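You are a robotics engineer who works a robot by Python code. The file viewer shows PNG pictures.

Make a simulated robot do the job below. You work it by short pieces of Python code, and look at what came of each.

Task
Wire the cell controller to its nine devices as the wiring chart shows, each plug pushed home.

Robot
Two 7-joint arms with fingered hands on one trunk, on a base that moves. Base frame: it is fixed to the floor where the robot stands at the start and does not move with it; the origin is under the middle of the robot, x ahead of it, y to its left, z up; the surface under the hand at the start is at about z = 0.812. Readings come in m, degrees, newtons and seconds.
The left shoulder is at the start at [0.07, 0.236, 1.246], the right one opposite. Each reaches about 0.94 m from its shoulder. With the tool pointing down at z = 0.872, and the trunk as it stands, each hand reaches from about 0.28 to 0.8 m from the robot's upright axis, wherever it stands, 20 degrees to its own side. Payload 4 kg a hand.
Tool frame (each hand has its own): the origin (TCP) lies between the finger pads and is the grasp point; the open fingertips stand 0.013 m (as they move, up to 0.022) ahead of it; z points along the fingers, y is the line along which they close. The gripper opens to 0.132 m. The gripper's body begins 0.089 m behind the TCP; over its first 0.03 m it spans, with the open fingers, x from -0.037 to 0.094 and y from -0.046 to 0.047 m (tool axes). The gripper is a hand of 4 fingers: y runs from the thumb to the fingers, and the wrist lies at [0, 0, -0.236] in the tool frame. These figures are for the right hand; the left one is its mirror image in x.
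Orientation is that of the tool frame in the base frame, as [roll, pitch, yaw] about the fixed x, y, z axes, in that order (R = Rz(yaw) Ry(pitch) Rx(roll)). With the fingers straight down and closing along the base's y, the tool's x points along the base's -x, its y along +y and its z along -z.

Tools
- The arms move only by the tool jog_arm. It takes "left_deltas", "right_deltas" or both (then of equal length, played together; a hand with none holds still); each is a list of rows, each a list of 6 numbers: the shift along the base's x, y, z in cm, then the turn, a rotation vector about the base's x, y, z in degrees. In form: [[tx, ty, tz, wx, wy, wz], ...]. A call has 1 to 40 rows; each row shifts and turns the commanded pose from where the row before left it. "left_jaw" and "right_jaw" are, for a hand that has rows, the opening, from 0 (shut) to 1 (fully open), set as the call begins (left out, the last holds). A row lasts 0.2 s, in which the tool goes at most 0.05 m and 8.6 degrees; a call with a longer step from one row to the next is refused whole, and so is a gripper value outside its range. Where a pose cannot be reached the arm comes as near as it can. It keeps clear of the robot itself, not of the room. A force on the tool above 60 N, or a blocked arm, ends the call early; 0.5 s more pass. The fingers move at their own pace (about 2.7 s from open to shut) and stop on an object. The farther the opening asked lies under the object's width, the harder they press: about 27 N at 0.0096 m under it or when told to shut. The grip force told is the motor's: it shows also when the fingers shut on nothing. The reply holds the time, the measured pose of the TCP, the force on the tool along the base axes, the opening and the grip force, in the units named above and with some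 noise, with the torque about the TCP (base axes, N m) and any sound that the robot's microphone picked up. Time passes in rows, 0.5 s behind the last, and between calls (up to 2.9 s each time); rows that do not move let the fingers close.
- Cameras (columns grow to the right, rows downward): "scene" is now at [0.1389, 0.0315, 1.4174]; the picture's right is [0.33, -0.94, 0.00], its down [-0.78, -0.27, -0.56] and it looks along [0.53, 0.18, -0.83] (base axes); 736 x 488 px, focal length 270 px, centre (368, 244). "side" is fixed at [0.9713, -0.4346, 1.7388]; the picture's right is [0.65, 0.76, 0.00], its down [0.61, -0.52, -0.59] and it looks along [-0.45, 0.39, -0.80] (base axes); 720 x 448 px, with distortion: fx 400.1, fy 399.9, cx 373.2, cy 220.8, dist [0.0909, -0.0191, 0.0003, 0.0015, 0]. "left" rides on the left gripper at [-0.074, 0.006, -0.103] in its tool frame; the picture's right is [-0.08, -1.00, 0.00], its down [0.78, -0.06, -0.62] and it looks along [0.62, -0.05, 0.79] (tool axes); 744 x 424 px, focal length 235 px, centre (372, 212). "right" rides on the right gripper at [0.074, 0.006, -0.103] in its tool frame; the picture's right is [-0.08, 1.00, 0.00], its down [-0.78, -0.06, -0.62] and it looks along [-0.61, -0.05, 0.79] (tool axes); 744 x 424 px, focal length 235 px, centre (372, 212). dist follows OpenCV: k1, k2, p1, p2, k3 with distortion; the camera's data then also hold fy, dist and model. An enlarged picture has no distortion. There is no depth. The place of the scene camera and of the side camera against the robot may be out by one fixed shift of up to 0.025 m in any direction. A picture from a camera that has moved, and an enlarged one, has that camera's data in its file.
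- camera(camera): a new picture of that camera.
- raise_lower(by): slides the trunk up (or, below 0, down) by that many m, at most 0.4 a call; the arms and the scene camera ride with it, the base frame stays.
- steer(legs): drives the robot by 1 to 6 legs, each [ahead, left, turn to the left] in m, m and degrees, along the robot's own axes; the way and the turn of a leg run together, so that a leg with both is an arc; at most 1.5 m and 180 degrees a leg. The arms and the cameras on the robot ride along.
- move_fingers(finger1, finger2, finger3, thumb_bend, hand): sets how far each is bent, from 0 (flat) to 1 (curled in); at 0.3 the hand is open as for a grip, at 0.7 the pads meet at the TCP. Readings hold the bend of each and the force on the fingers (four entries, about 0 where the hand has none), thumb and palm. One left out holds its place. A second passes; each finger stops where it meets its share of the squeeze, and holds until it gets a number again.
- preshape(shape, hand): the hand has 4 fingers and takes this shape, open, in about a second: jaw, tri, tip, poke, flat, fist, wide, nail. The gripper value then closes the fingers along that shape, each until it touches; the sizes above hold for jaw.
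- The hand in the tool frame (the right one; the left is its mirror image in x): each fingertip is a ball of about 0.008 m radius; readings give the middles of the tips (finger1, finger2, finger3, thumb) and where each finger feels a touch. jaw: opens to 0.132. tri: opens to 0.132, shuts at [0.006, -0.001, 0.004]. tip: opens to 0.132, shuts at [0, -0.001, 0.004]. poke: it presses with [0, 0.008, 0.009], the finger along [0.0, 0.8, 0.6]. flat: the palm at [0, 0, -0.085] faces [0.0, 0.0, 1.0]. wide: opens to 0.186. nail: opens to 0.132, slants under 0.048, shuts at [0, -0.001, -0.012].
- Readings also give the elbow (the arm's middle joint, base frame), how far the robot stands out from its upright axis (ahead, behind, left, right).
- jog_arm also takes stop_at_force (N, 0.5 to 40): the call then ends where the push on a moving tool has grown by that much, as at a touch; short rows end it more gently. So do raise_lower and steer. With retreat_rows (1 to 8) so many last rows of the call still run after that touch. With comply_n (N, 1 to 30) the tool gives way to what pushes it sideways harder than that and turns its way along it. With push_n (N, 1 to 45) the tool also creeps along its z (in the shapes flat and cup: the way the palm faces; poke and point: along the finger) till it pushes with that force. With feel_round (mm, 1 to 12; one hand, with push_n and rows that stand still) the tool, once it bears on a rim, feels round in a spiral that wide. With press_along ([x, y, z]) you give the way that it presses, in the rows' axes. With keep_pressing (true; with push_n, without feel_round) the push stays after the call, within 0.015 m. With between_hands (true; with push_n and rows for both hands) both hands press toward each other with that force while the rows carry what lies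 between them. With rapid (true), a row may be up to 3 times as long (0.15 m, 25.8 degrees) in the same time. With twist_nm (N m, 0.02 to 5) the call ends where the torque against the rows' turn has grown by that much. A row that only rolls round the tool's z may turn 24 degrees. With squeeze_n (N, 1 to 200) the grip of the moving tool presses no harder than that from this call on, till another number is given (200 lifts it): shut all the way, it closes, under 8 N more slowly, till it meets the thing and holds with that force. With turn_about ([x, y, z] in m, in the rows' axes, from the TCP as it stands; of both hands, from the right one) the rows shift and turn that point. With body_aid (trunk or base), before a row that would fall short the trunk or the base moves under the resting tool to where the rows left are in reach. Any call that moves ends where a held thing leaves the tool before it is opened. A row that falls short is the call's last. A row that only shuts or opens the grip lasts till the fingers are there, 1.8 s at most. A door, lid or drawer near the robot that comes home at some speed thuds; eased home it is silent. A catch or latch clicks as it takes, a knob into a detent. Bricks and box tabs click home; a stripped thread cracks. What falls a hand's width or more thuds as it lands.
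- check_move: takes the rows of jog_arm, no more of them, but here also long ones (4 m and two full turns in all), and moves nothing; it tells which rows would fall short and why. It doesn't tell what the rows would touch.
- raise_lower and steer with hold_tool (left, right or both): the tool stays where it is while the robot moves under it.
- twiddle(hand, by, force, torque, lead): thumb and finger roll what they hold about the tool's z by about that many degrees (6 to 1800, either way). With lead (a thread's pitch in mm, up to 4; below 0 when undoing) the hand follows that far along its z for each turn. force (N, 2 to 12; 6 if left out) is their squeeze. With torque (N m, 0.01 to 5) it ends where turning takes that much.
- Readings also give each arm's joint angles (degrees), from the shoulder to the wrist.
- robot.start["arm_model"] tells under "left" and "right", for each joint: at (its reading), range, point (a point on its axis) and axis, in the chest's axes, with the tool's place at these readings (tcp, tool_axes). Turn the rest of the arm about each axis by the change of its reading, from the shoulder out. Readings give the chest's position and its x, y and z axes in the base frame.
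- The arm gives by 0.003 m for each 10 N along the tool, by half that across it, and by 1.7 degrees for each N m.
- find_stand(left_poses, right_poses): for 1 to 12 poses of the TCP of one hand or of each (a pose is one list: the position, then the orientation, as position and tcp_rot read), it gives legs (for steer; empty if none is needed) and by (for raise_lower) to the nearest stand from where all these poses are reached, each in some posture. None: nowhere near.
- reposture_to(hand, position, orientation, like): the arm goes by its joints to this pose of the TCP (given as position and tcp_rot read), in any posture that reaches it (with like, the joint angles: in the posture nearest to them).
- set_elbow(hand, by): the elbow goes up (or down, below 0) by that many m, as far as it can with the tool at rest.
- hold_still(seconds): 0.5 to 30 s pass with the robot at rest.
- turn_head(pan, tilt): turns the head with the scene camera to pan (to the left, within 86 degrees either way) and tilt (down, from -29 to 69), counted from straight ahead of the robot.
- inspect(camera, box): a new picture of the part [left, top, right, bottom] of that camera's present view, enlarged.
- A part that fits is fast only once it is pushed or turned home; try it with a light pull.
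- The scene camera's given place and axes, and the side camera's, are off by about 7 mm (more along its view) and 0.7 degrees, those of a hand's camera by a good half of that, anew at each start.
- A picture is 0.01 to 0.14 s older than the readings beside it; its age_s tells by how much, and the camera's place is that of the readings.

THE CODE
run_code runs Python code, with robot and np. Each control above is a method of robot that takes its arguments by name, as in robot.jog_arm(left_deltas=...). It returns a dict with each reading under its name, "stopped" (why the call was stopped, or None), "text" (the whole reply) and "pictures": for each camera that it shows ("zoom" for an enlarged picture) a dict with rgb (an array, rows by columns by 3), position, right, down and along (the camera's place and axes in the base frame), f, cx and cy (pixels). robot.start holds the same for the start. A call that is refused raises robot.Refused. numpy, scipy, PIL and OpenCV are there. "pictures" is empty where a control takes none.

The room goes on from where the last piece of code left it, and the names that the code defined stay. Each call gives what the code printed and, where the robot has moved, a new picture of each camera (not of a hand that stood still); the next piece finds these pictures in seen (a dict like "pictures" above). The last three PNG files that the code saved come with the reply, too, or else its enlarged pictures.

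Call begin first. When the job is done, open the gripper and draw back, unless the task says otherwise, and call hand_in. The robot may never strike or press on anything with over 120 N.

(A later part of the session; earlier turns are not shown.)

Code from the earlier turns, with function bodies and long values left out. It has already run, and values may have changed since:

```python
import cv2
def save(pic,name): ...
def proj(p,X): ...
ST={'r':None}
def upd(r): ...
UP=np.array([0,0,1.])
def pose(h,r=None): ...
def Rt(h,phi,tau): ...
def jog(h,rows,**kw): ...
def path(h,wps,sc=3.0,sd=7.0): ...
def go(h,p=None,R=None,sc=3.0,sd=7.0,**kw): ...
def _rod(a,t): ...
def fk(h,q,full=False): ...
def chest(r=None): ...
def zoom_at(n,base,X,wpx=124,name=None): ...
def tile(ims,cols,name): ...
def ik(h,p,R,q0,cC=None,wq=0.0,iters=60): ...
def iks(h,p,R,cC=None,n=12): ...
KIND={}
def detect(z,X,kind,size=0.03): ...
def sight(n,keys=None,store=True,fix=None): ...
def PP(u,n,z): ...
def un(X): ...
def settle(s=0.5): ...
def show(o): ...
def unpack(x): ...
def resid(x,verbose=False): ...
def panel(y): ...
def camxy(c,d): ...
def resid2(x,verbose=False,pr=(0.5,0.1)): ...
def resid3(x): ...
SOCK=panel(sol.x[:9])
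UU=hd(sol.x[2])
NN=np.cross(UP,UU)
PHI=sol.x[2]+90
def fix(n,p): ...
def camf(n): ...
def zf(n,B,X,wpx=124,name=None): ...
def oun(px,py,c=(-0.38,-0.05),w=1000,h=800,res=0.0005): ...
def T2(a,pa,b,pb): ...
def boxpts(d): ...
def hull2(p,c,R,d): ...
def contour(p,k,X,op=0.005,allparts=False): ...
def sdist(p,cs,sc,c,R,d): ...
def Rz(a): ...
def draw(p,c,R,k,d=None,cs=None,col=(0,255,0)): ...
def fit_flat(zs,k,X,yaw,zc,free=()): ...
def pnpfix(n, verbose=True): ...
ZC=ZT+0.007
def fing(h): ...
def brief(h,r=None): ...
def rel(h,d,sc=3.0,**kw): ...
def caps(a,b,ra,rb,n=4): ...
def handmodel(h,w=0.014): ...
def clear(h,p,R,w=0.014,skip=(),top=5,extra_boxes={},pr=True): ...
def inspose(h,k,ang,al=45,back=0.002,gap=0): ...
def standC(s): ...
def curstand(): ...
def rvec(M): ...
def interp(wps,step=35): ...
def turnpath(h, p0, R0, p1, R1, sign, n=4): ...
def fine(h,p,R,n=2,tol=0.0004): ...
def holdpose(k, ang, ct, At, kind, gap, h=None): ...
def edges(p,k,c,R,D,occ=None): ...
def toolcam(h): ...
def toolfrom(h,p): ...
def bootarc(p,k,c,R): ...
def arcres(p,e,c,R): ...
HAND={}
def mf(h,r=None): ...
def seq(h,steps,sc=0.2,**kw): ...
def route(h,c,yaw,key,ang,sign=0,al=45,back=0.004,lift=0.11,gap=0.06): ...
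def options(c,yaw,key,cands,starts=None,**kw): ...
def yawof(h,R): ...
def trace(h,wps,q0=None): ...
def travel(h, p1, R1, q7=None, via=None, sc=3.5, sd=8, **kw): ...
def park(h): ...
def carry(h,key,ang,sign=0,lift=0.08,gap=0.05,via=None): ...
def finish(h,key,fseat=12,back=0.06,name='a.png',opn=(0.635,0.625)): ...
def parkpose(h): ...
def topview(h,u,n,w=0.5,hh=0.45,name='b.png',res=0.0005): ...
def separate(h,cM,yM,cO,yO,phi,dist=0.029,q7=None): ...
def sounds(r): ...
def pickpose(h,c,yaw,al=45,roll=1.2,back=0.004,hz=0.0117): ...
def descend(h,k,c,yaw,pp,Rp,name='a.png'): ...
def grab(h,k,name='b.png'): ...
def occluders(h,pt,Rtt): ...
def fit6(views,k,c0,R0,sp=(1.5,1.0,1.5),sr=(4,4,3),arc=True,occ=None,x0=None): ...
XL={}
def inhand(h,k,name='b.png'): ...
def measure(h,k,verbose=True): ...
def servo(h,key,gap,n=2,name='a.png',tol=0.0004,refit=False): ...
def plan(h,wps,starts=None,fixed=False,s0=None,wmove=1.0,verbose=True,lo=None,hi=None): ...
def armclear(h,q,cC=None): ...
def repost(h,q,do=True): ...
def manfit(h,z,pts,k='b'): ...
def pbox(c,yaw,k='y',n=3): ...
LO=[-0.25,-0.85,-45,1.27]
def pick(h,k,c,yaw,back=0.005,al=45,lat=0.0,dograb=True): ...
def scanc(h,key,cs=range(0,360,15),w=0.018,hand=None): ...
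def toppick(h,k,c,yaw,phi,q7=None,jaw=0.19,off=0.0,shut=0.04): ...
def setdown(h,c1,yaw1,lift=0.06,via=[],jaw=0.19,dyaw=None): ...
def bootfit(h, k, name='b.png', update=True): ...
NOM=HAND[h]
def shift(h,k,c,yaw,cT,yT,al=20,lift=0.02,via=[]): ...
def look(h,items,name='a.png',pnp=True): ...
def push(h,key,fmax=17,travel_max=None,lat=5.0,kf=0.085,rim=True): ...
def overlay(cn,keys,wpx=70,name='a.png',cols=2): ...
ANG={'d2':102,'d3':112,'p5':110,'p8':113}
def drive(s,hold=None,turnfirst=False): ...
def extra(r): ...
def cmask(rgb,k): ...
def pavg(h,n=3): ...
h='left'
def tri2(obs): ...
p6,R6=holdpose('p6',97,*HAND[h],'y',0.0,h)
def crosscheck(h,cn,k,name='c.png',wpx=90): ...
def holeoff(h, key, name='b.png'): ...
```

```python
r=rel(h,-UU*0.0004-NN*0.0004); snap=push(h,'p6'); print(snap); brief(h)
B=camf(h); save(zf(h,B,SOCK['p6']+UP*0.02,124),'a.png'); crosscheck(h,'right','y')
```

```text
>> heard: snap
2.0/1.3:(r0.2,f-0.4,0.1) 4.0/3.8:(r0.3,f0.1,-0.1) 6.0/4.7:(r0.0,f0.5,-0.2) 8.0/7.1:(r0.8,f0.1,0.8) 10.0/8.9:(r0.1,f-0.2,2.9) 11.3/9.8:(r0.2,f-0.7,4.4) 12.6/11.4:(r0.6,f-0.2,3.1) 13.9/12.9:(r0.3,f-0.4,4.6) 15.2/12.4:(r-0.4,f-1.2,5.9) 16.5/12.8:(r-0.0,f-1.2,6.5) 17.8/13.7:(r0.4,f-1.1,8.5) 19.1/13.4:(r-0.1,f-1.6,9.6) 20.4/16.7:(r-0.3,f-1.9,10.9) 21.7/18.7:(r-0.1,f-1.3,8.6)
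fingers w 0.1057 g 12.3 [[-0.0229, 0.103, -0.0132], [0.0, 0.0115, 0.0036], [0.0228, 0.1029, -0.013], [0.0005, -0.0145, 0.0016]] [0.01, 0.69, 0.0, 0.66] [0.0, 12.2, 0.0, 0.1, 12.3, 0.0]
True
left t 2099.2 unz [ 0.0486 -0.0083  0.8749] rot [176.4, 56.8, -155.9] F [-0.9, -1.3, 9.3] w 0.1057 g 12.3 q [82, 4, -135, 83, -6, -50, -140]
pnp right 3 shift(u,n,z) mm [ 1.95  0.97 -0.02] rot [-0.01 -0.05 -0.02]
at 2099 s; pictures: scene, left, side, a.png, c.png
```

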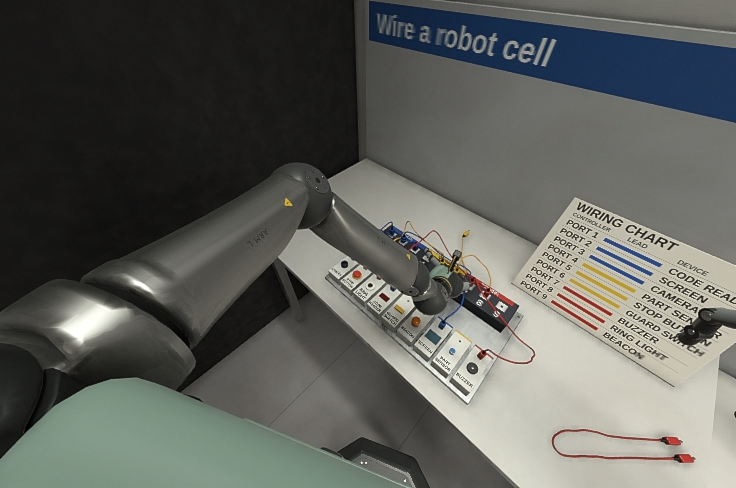

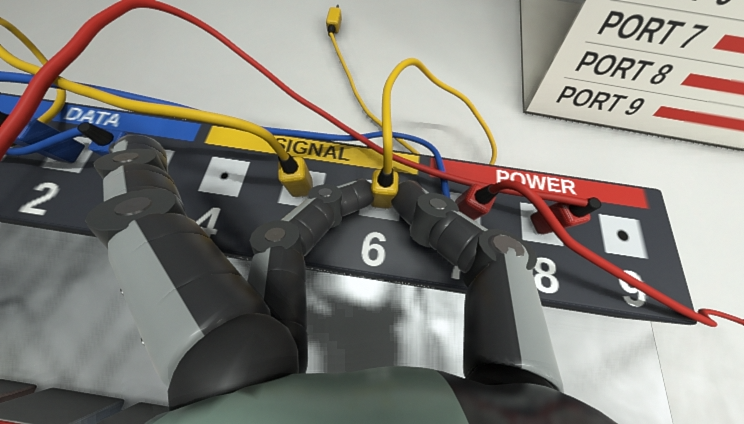

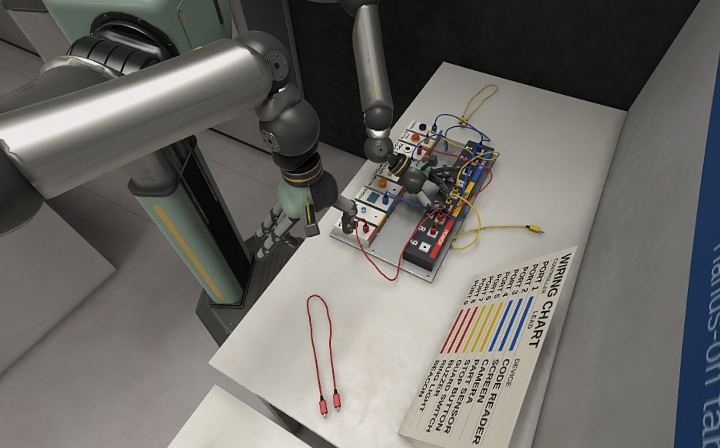

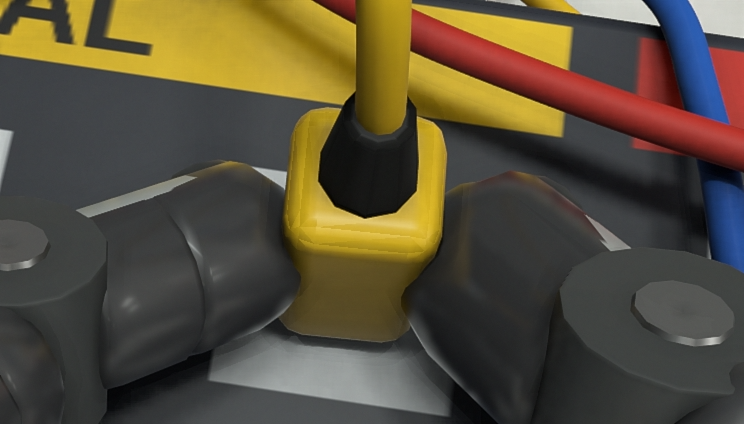

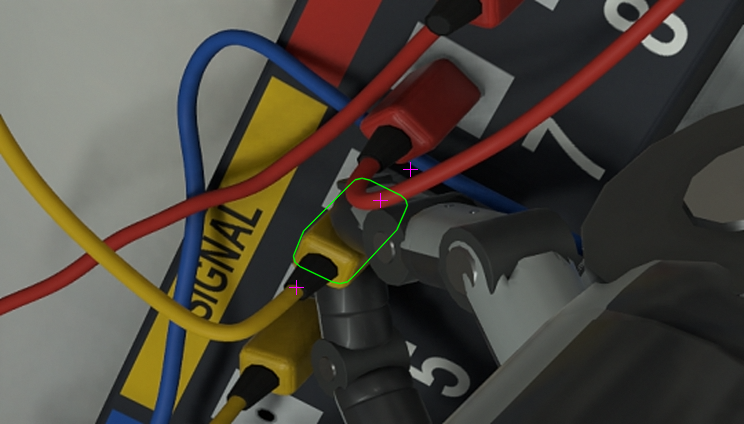

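```python
finish(h,'p6',fseat=11,opn=(0.65,0.635),back=0.05); ANG['p6']=97
```

```text
Fz 8.8 10.6 12.6 | 7.5 5.4 1.2 0.2 -2.2 | -2.1
[0.0, 0.0, 0.0, 0.0, 0.0, 0.0]
left t 2115.7 unz [ 0.0561 -0.0599  0.9512] rot [176.1, 56.5, -156.1] F [-0.5, 0.0, 0.3] w 0.1134 g 0.0 q [90, 12, -128, 103, -17, -59, -136]
pnp left 3 shift(u,n,z) mm [ 0.94 -0.16  0.43] rot [-0.03 -0.1   0.01]
pnp scene 2 shift(u,n,z) mm [-2.82 -2.47  0.62] rot [0.2  0.12 0.02]
at 2116 s; pictures: scene, left, side, a.png
```

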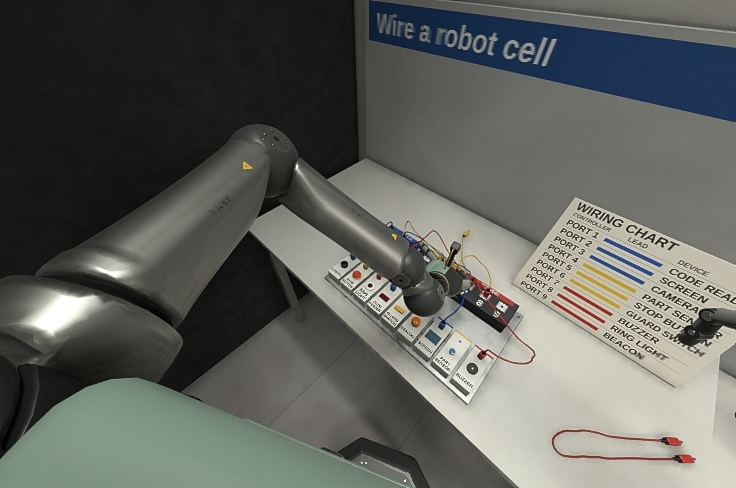

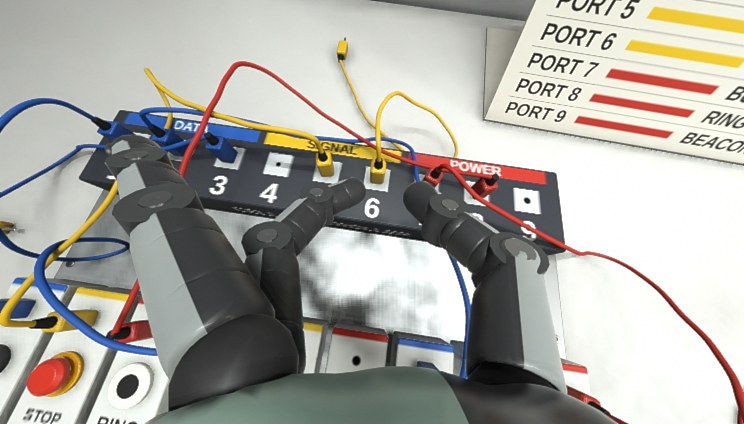

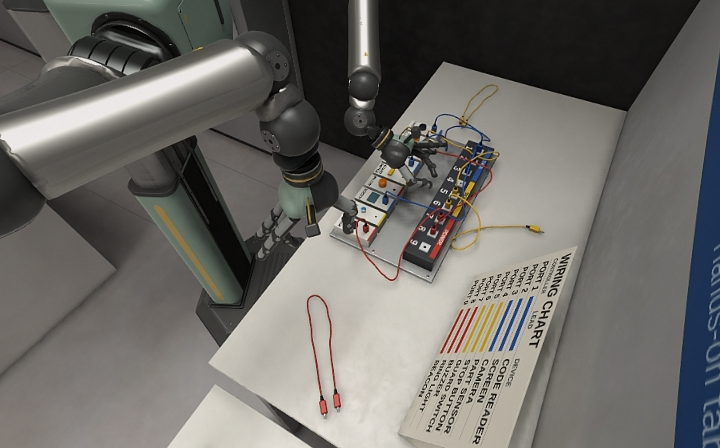

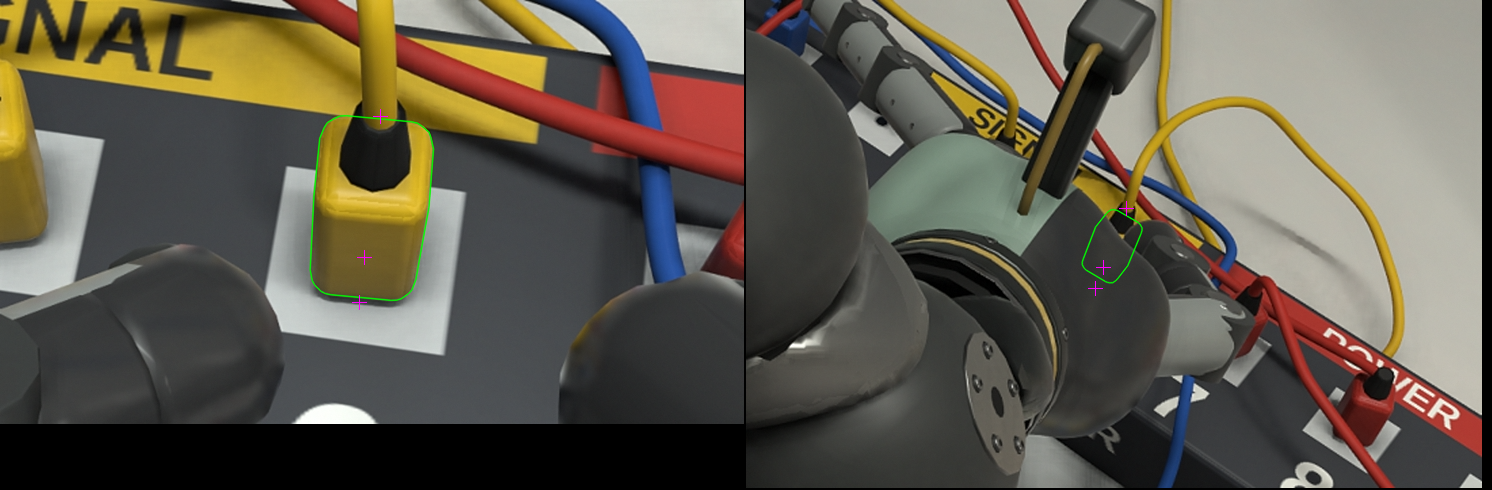

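```python
r=rel(h,UP*0.11,sc=2); r=upd(robot.preshape(shape='tip',hand=h))
r=go(h,PP(0.02,0.06,1.08),Rt(h,PHI-90+105,50),sc=2.5,jaw=0.18); settle(); brief(h)
topview(h,0.0,0.12,0.5,0.45,'b.png')
```

```text
left t 2120.6 unz [0.0207 0.0599 1.0809] rot [179.9, 50.2, -143.9] F [-0.6, -0.2, 0.2] w 0.0254 g 0.1 q [93, 8, -102, 81, -51, -38, -127]
at 2121 s; pictures: scene, left, side, b.png
```

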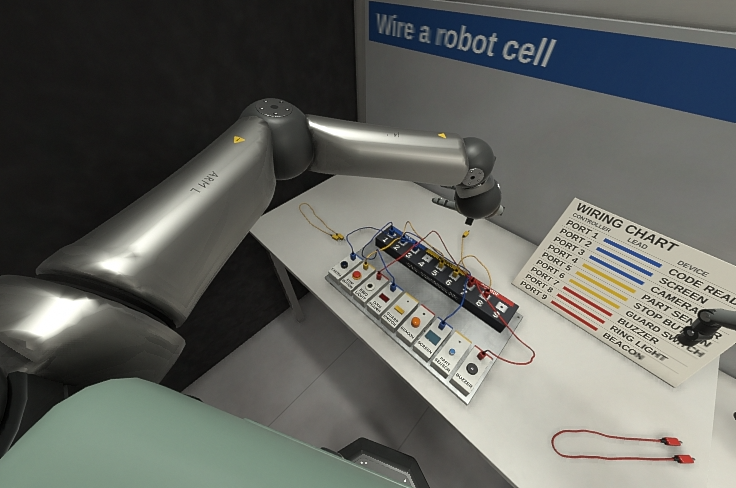

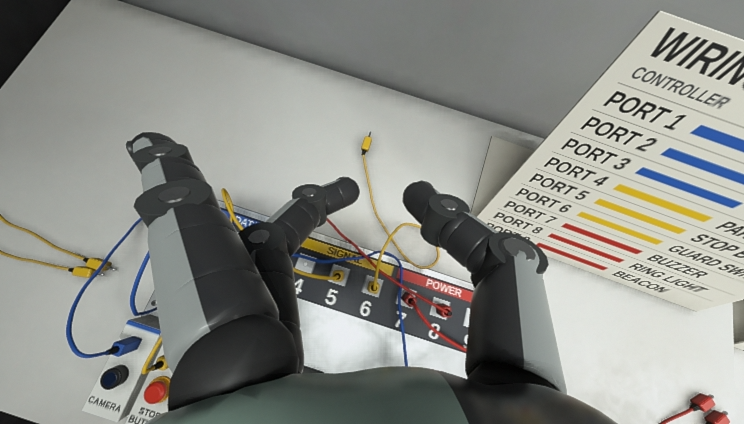

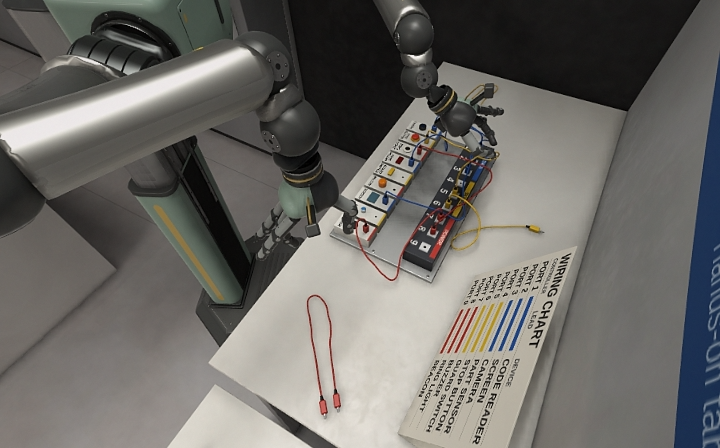

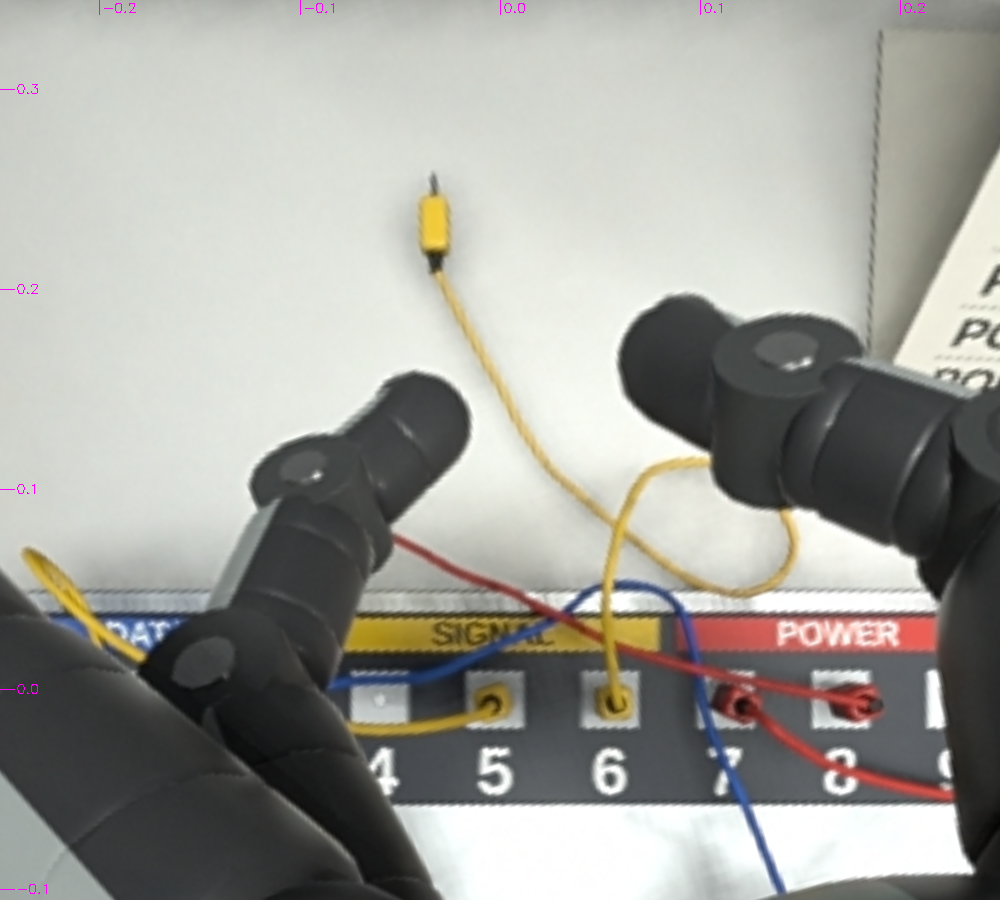

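```python
(c,yaw),=look(h,[('y',PP(-0.033,0.232,ZC),PHI-90+91)],name='c.png')
pp,Rp=pickpose(h,c,yaw,back=0.005); clear(h,pp,Rp,0.024,skip=('table',))
q=ST['r']['left_joint angles']
res=plan(h,[(pp+UP*0.15,Rp),(pp,Rp)],starts=[[80,30,-100,80,-50,10,60],[80,30,-100,80,-50,10,0]],lo=LO)
scanc(h,'d5',range(95,165,5),hand=NOM); scanc(h,'d5',range(95,165,5))
for a in (115,125,135):
    pd,Rd=holdpose('d5',a,*NOM,'y',0.0,h); print(a); plan(h,[(pd+UP*0.12,Rd),(pd,Rd)],starts=[q],lo=LO)
```

```text
y [-0.0322  0.2303  0.8073] yaw 22.8 panel 91.4 err 0.06
clear: plate/cam 23.2, ctrl/cam 33.7, tail_p5/wrist 42.0, ctrl/wrist 57.4, plug_p5/wrist 59.0
left cost 0.1 stand [ 0.28 -0.54 17.61  1.27] margin 33 q0 [91, 18, -109, 66, -34, -15, 30] qN [76, 11, -114, 48, -19, -12, 24]
left cost 0.1 stand [ 0.28 -0.54 17.61  1.27] margin 33 q0 [91, 18, -109, 66, -34, -15, 30] qN [76, 11, -114, 48, -19, -12, 24]
d5 95:tail_d3/outer -2 | 100:feat3/outer 1 | 105:feat3/outer 2 | 110:feat3/outer 7 | 115:feat6/thumb 11 | 120:feat5/ftip 12 | 125:feat5/ftip 11 | 130:feat5/ftip 10 | 135:feat5/ftip 10 | 140:feat5/ftip 9 | 145:feat5/ftip 9 | 150:feat5/ftip 8 | 155:tail_d7/palm 4 | 160:tail_d7/palm 0
d5 95:feat3/outer -3 | 100:feat3/outer -3 | 105:feat3/outer -2 | 110:feat6/thumb 3 | 115:feat6/thumb 6 | 120:feat6/thumb 9 | 125:feat5/ftip 9 | 130:feat5/ftip 8 | 135:feat5/ftip 8 | 140:feat5/ftip 8 | 145:feat5/ftip 8 | 150:feat5/ftip 7 | 155:tail_d7/palm 0 | 160:tail_d7/palm -10
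115
left cost 0.2 stand [ 0.34 -0.73 34.02  1.31] margin 29 q0 [93, 12, -110, 95, -54, -43, -115] qN [81, 9, -118, 85, -35, -47, -127]
125
left cost 0.2 stand [ 0.39 -0.73 33.31  1.36] margin 29 q0 [86, 12, -109, 87, -55, -47, -113] qN [75, 8, -118, 74, -35, -48, -124]
135
left cost 0.2 stand [ 0.43 -0.71 32.39  1.41] margin 28 q0 [77, 14, -104, 80, -56, -55, -113] qN [68, 8, -117, 64, -34, -50, -122]
at 2121 s; pictures: c.png
```

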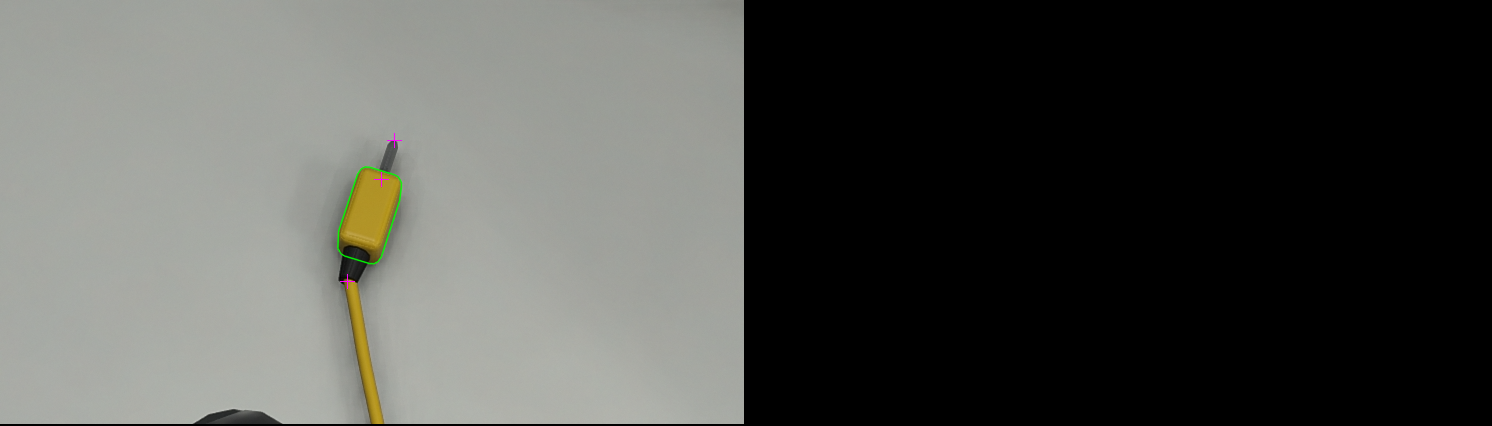

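```python
r=travel(h,PP(-0.03,0.14,1.10),Rp,q7=30,jaw=0.18); brief(h)
drive([0.27,-0.53,16,1.275],hold='left'); brief(h)
r=go(h,pp+UP*0.22,Rp,sc=2); r=go(h,pp+UP*0.11,Rp,sc=1.5,stop_at_force=4); settle(); brief(h)
B=camf('side'); save(zf('side',B,PP(-0.03,0.1,0.9),200),'a.png')
```

```text
left t 2126.5 unz [-0.0317  0.1395  1.1003] rot [178.6, -44.8, 23.7] F [0.3, 0.7, -0.1] w 0.0254 g 0.0 q [65, 0, -38, 52, -46, -49, -30]
stand [ 0.2715 -0.5309 16.1777  1.2779]
left t 2132.4 unz [-0.0338  0.1389  1.1004] rot [178.2, -45.0, 24.3] F [-0.2, 0.1, -0.4] w 0.0254 g 0.0 q [65, 23, -37, 89, -84, -50, 20]
left t 2140.2 unz [-0.0293  0.2231  0.9245] rot [178.1, -44.9, 23.9] F [-0.8, -0.6, 0.1] w 0.0254 g 0.1 q [60, 20, -57, 65, -40, -39, -12]
at 2140 s; pictures: scene, right, left, side, a.png
```

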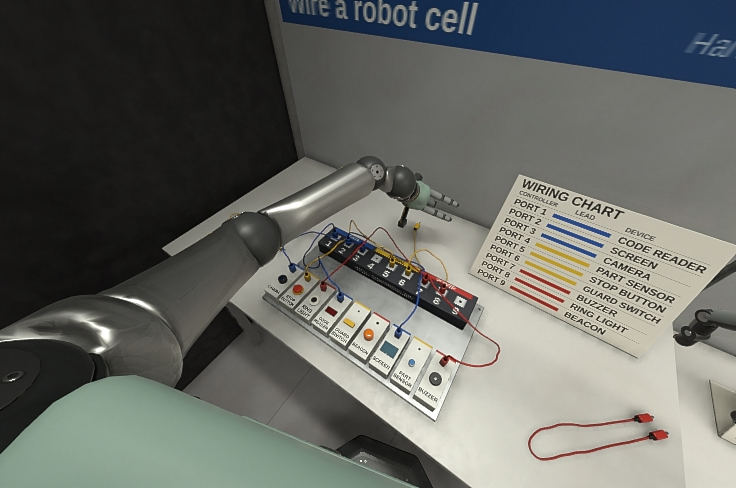

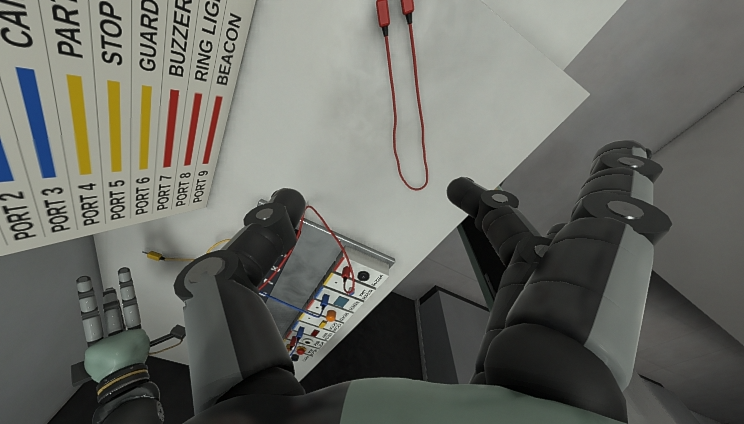

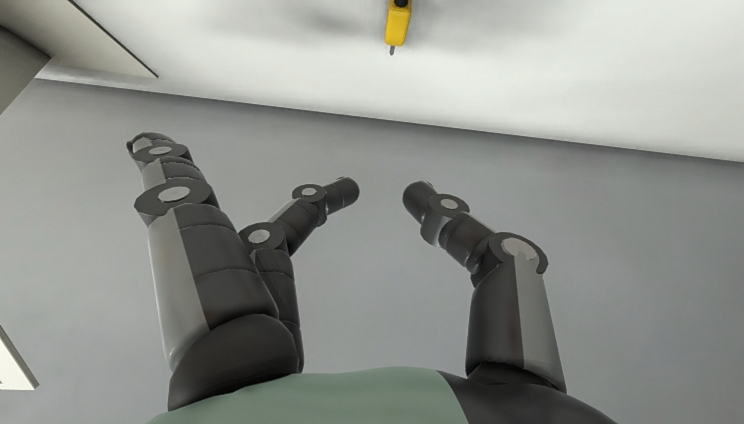

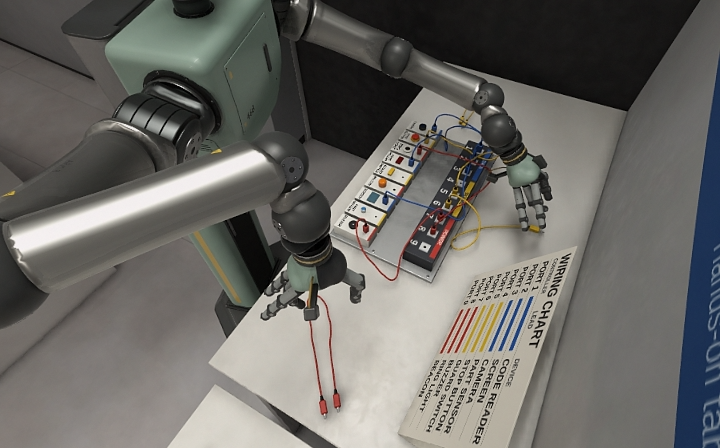

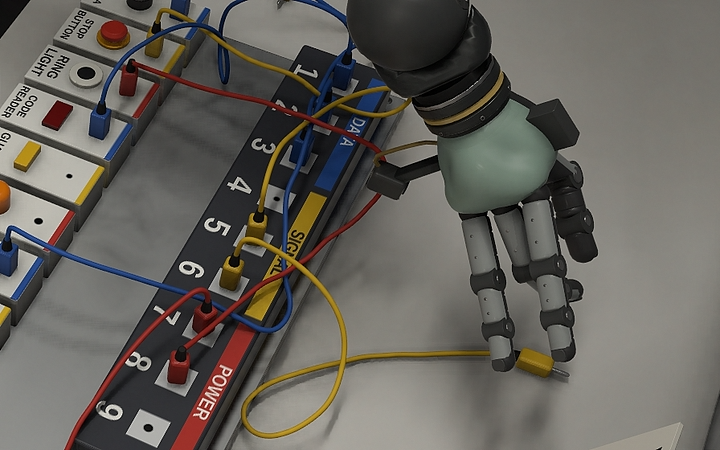

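```python
print(un(np.array(ST['r']['left_elbow'])))
r=upd(robot.set_elbow(hand=h,by=0.1)); extra(r); brief(h); print(un(np.array(ST['r']['left_elbow'])))
tr=trace(h,[(pp,Rp)]); c_,C_=chest(); el=un(c_+C_@fk(h,tr[-1][0],True)[2][3]); print(el,tr[-1])
if el[2]>1.08: ok=pick(h,'y',c,yaw)
```

```text
[-0.1442 -0.272   1.1184]
left t 2141.9 unz [-0.0292  0.2234  0.9247] rot [178.1, -44.9, 23.9] F [0.7, -0.2, 0.2] w 0.0254 g 0.1 q [83, 22, -100, 67, -34, -21, 22]
[-0.1636 -0.2429  1.2252]
[-0.125  -0.2412  1.1536] (array([  70.9655,   16.1058, -100.6764,   52.4567,  -22.132 ,  -18.2823,   13.3513]), np.float64(3.4577626760506883e-16), np.float64(39.105796606835966))
y [-0.0322  0.2319  0.8073] yaw 23.0 panel 91.6 err 0.1
seen off [ 0.2  0.4 -0.8  0.1 -0.  -0. ] lateral fix 0.3 height 20.0
   >> stopped in row 13 (left hand): the force on the tool changed by as much as was asked; the commanded pose now lies on the row's line, as far along as the tool got
touch dz mm -0.5
F [ 0.7 -0.4  1.7] [0.0, 0.0, 0.0, 0.0, 1.5, 0.0] [None, None, None, [-0.0067, -0.0233, 0.0148]]
ok True
tip w 0.0085 g 11.7 [[-0.0236, 0.0777, 0.0036], [-0.0006, 0.0132, 0.0052], [0.0227, 0.0884, -0.0015], [0.0, -0.0133, 0.0051]] [0.27, 0.67, 0.16, 0.68] [0.1, 11.9, 0.0, 0.0, 11.8, 0.0]
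tip w 0.0085 g 12.4 [[-0.0236, 0.0777, 0.0036], [-0.0006, 0.0132, 0.0052], [0.0227, 0.0884, -0.0015], [0.0, -0.0133, 0.0051]] [0.27, 0.67, 0.16, 0.68] [0.1, 11.8, 0.0, 0.1, 11.8, 0.0]
fingers w 0.1033 g 11.2 [[-0.0223, 0.1017, -0.0112], [-0.0006, 0.0132, 0.0052], [0.0229, 0.1032, -0.0127], [0.0, -0.0133, 0.0051]] [0.01, 0.67, 0.01, 0.68] [0.1, 11.8, 0.0, 0.0, 11.9, 0.0]
fit [ 0.1 -1.5  0.2  1.5 -0.5  4. ] pinch in plug axes [-5.   1.5  4.5]
left t 2160.1 unz [-0.0319  0.2246  0.8438] rot [178.1, -44.9, 24.4] F [-0.6, -0.3, 0.3] w 0.1033 g 11.2 q [75, 18, -102, 57, -25, -19, 17]
at 2160 s; pictures: scene, left, side, c.png, a.png, b.png
```

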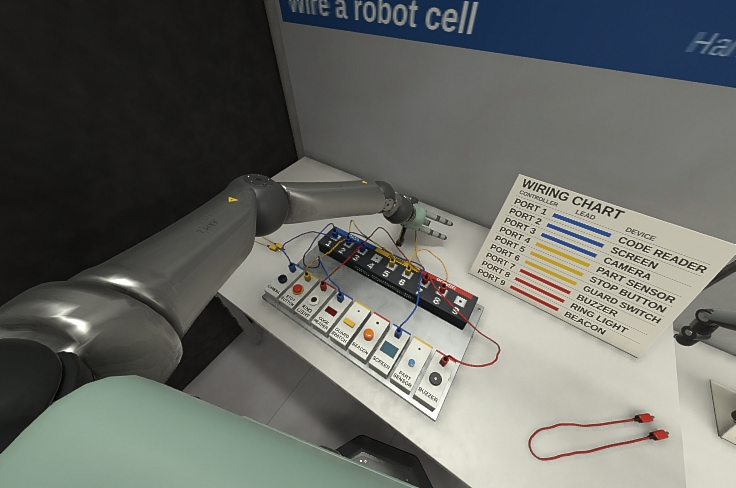

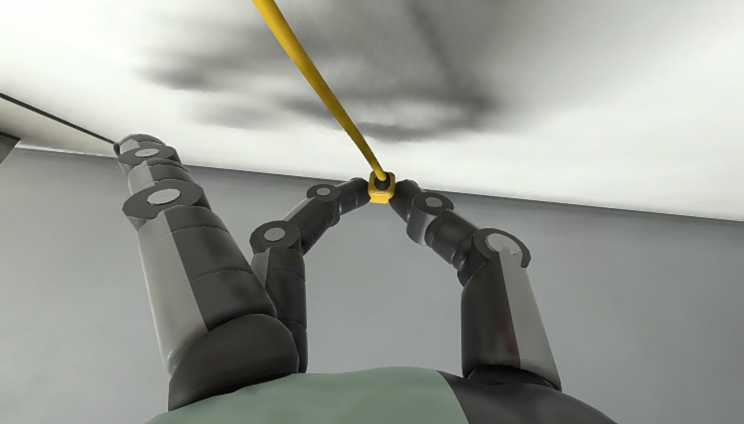

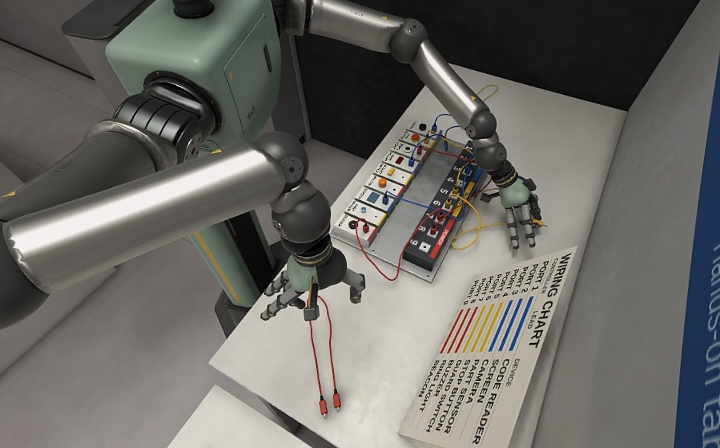

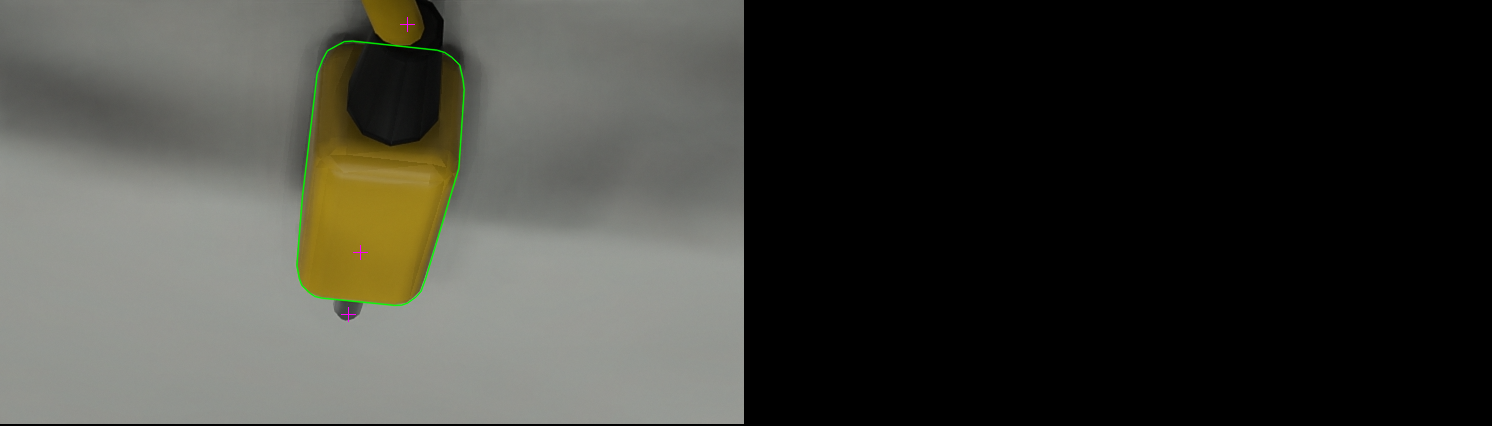

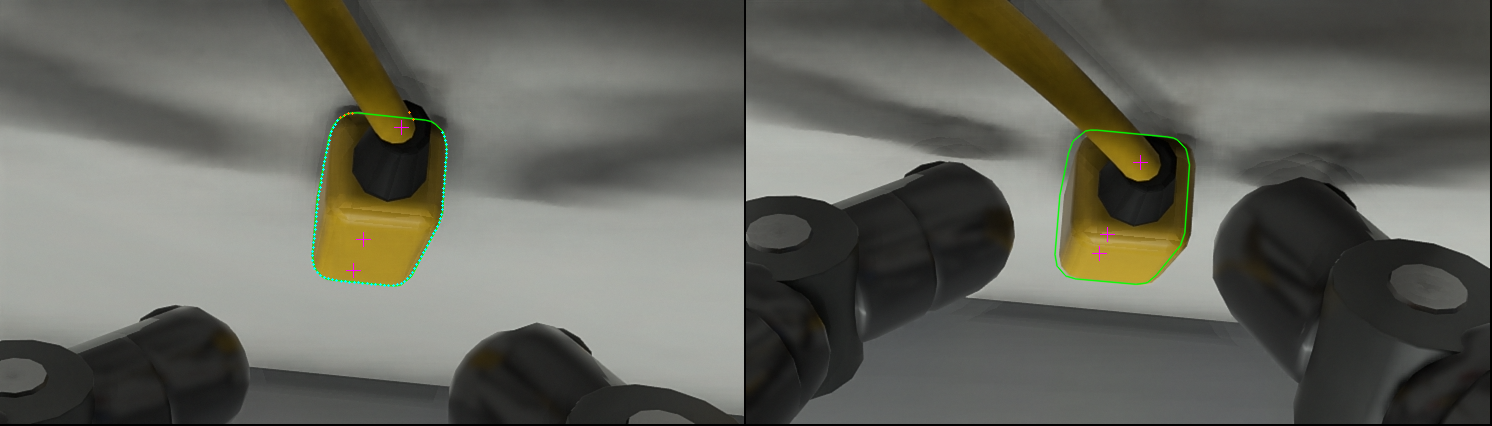

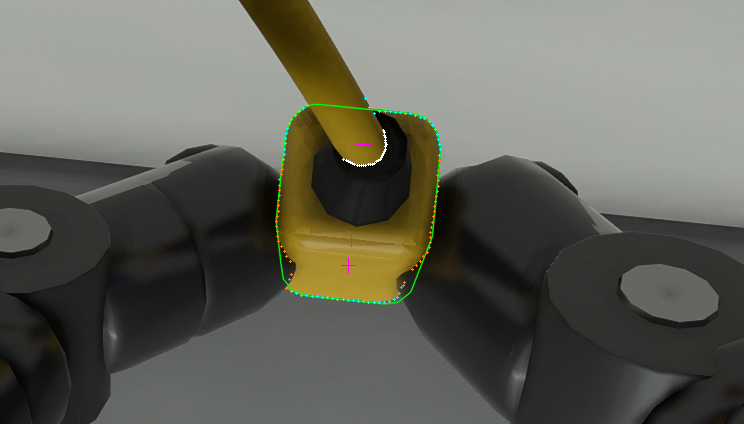

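```python
p0,R0=pose(h); q=ST['r']['left_joint angles']
RC=lambda c_,t_:Rt(h,PHI-90+c_,t_)
pd,Rd=holdpose('d5',122,*HAND[h],'y',0.0,h)
W=[(PP(-0.03,0.225,0.99),R0),(PP(0.03,0.17,1.08),RC(245,-30)),(PP(0.10,0.06,1.11),RC(200,-5)),(PP(0.09,-0.06,1.10),RC(155,25)),(PP(0.03,-0.15,1.05),Rd),(pd+UP*0.06,Rd),(pd,Rd)]
for qq,e,m in trace(h,W): print(qq.round(),round(e,4),round(m))
res=plan(h,W[1:4],starts=[q],lo=LO); res=plan(h,W[2:],starts=[q],lo=LO)
```

```text
[  73.   17. -100.   56.  -25.  -19.   15.] 0.0 40
[ 85.  23. -92.  69. -43. -23.  22.] 0.0 41
[ 91.  23. -90.  69. -55. -11.  16.] 0.0 29
[ 99.  19. -93.  65. -64.   4.   8.] 0.0 20
[ 106.   15. -100.   64.  -69.   16.   -2.] 0.0 15
[ 113.    9. -109.   64.  -71.   28.  -12.] 0.0 13
[ 119.    1. -119.   64.  -72.   41.  -22.] 0.0 12
[ 126.   -0. -123.   78.  -70.   37.  -27.] 0.0 14
[ 132.   -2. -124.   92.  -68.   32.  -31.] 0.0 16
[ 137.   -4. -123.  105.  -68.   26.  -34.] 0.0 16
[ 139.   -2. -122.  120.  -67.   12.  -33.] 0.0 17
[ 140.   -3. -123.  134.  -68.   -2.  -31.] 0.0 10
[ 139.   -8. -125.  144.  -71.  -17.  -25.] 0.0229 0
[ 114.  -20. -144.  140.  -79.  -37.   -9.] 0.0 3
[ 100.  -18. -147.  131.  -84.  -43.   -8.] 0.0213 0
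left cost 0.8 stand [ 0.27 -0.48 14.12  1.29] margin 21 q0 [112, 28, -115, 88, -48, 8, 26] qN [142, -2, -124, 118, -62, 25, -22]
left cost 6.1 stand [ 0.43 -0.6  10.93  1.45] margin 14 q0 [97, 7, -131, 36, -65, 40, -45] qN [62, 49, -129, 99, 11, -62, -153]
at 2160 s; pictures: none, as the robot has not moved
```

```python
r=jog(h,path(h,W[:3],sc=1.3,sd=4)); settle(); brief(h)
save(camf(h),'a.png'); B=camf('side'); save(zf('side',B,PP(0.05,0.03,0.92),260),'b.png')
```

```text
left t 2168.3 unz [0.1008 0.0612 1.1106] rot [179.9, -5.1, -48.7] F [1.0, -0.3, 0.5] w 0.1045 g 11.6 q [119, 1, -118, 64, -73, 40, -23]
at 2168 s; pictures: scene, left, side, a.png, b.png
```

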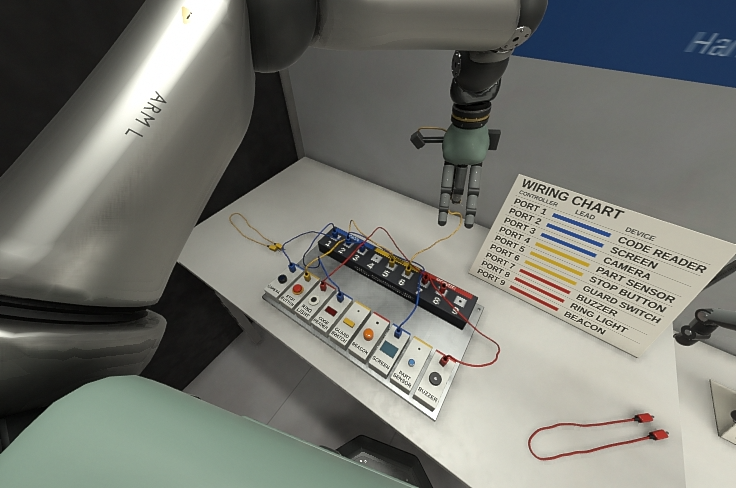

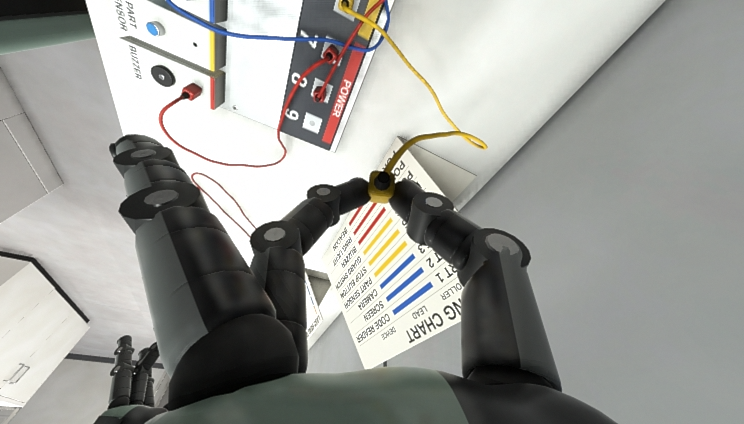

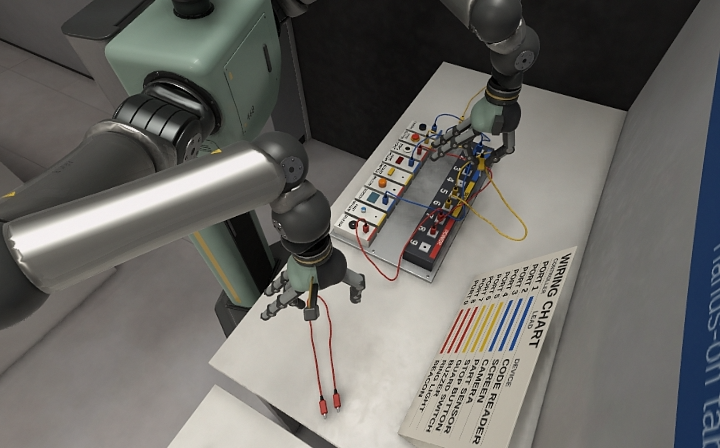

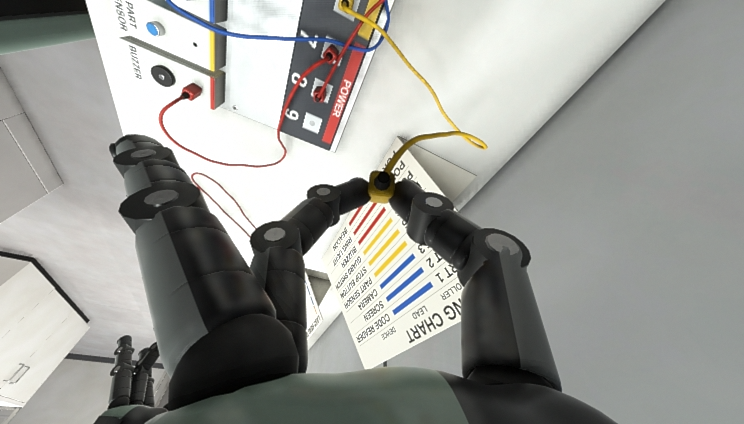

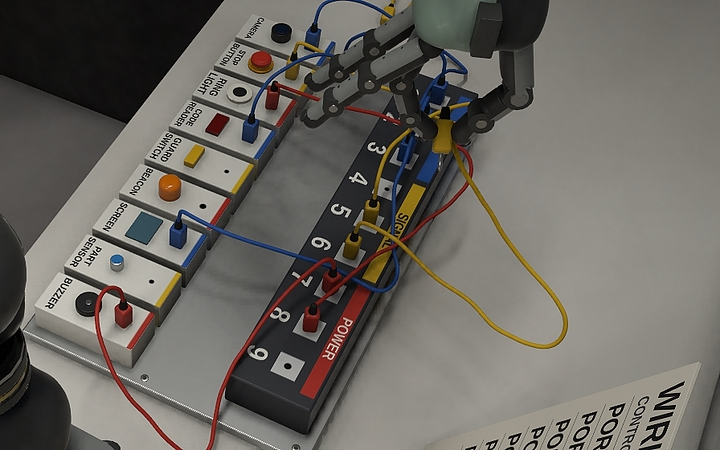

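```python
r=jog(h,path(h,[(PP(0.08,0.05,1.11),RC(160,20))],sc=1.3,sd=4)); brief(h)
r=upd(robot.raise_lower(by=0.09,hold_tool='left')); extra(r); brief(h)
drive([0.37,-0.70,26,1.37]); brief(h)
W=[(PP(0.03,-0.15,1.05),Rd),(pd+UP*0.06,Rd),(pd,Rd)]
for qq,e,m in trace(h,W): print(qq.round(),round(e,4),round(m))
```

```text
left t 2171.3 unz [0.0795 0.0505 1.1092] rot [179.9, 19.9, -88.7] F [-0.4, -0.5, 0.4] w 0.1045 g 12.0 q [129, -12, -133, 73, -69, 37, -51]
left t 2173.4 unz [0.0798 0.0509 1.1088] rot [179.8, 19.9, -88.7] F [-0.1, 0.2, 0.1] w 0.1045 g 11.7 q [120, -12, -134, 75, -64, 28, -45]
stand [ 0.3686 -0.7007 26.0076  1.3648]
left t 2176.2 unz [ 0.0788 -0.1603  1.1093] rot [179.8, 19.9, -78.7] F [0.7, -0.2, 0.1] w 0.1045 g 11.8 q [121, -12, -134, 75, -64, 28, -45]
[ 119.  -11. -132.   73.  -67.   27.  -48.] 0.0 12
[ 118.   -7. -131.   85.  -65.    8.  -55.] 0.0 16
[ 116.   -2. -131.   95.  -61.  -12.  -66.] 0.0 16
[ 112.    5. -133.  103.  -55.  -32.  -84.] 0.0 14
[  94.   10. -135.   95.  -45.  -45.  -96.] 0.0 12
[  84.   11. -133.   87.  -38.  -49. -106.] 0.0 14
at 2176 s; pictures: scene, right, left, side
```

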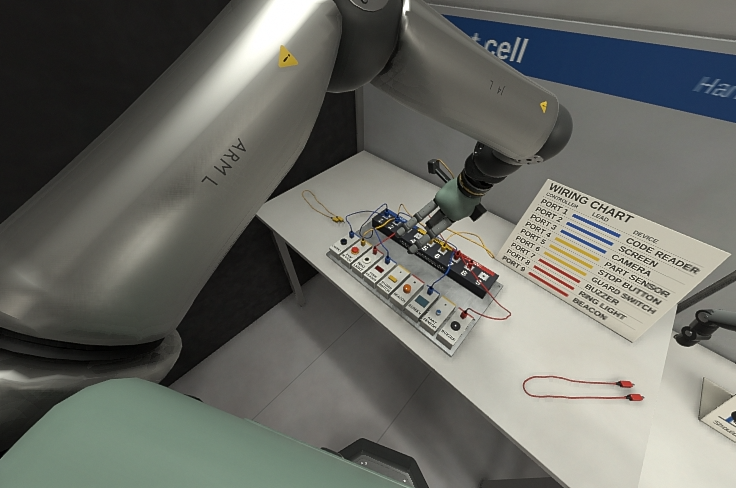

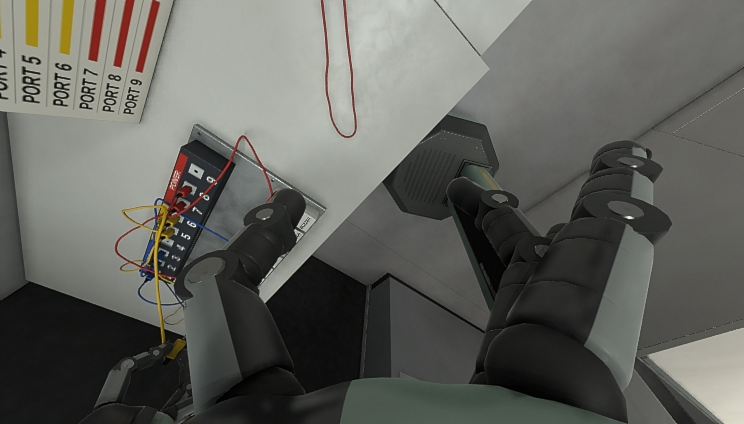

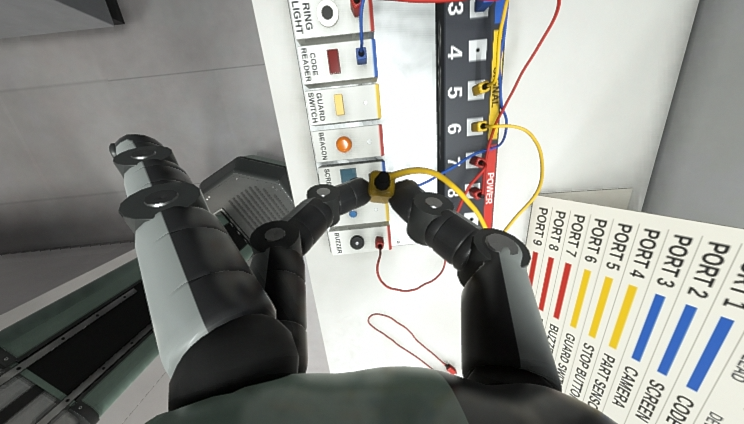

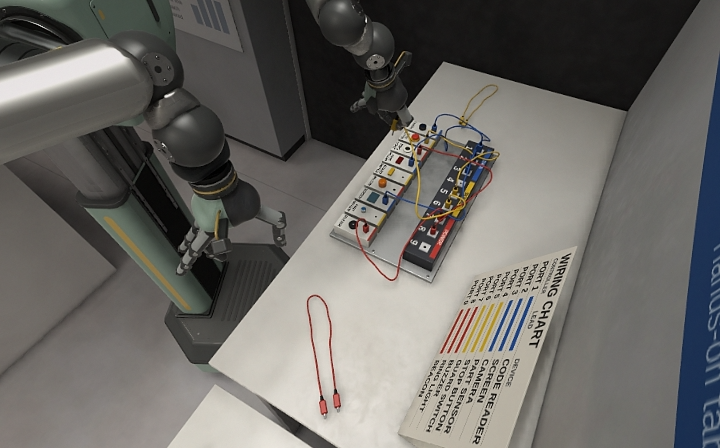

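```python
r=jog(h,path(h,[(PP(0.02,-0.16,1.07),Rd),(pd+UP*0.08,Rd)],sc=1.2,sd=4)); settle(1); brief(h)
XL[h]=None; m_=measure(h,'y'); print(m_[4].round(2)); bootfit(h,'y')
scanc(h,'d5',range(105,150,5))
B=camf('side'); save(zf('side',B,PP(0.05,-0.06,0.9),220),'a.png')
```

```text
left t 2182.8 unz [ 0.0033 -0.1685  0.9498] rot [174.1, 45.5, -134.8] F [-0.4, -1.2, 0.4] w 0.1045 g 11.4 q [93, 15, -128, 97, -50, -48, -100]
pnp left 3 shift(u,n,z) mm [ 0.27  0.68 -0.07] rot [-0.08 -0.04 -0.09]
[-0.06 -0.22 -0.14 -0.31  0.13 -1.97]
boot [ 0.18 -0.01 -0.07 -0.05 -0.64 -0.02] axis [ 0.719 -0.034  0.694] n 90
d5 105:feat3/outer 3 | 110:feat3/outer 8 | 115:feat6/thumb 11 | 120:feat5/ftip 12 | 125:feat5/ftip 12 | 130:feat5/ftip 11 | 135:feat5/ftip 10 | 140:feat5/ftip 10 | 145:feat5/ftip 10
at 2183 s; pictures: scene, left, side, b.png, a.png
```

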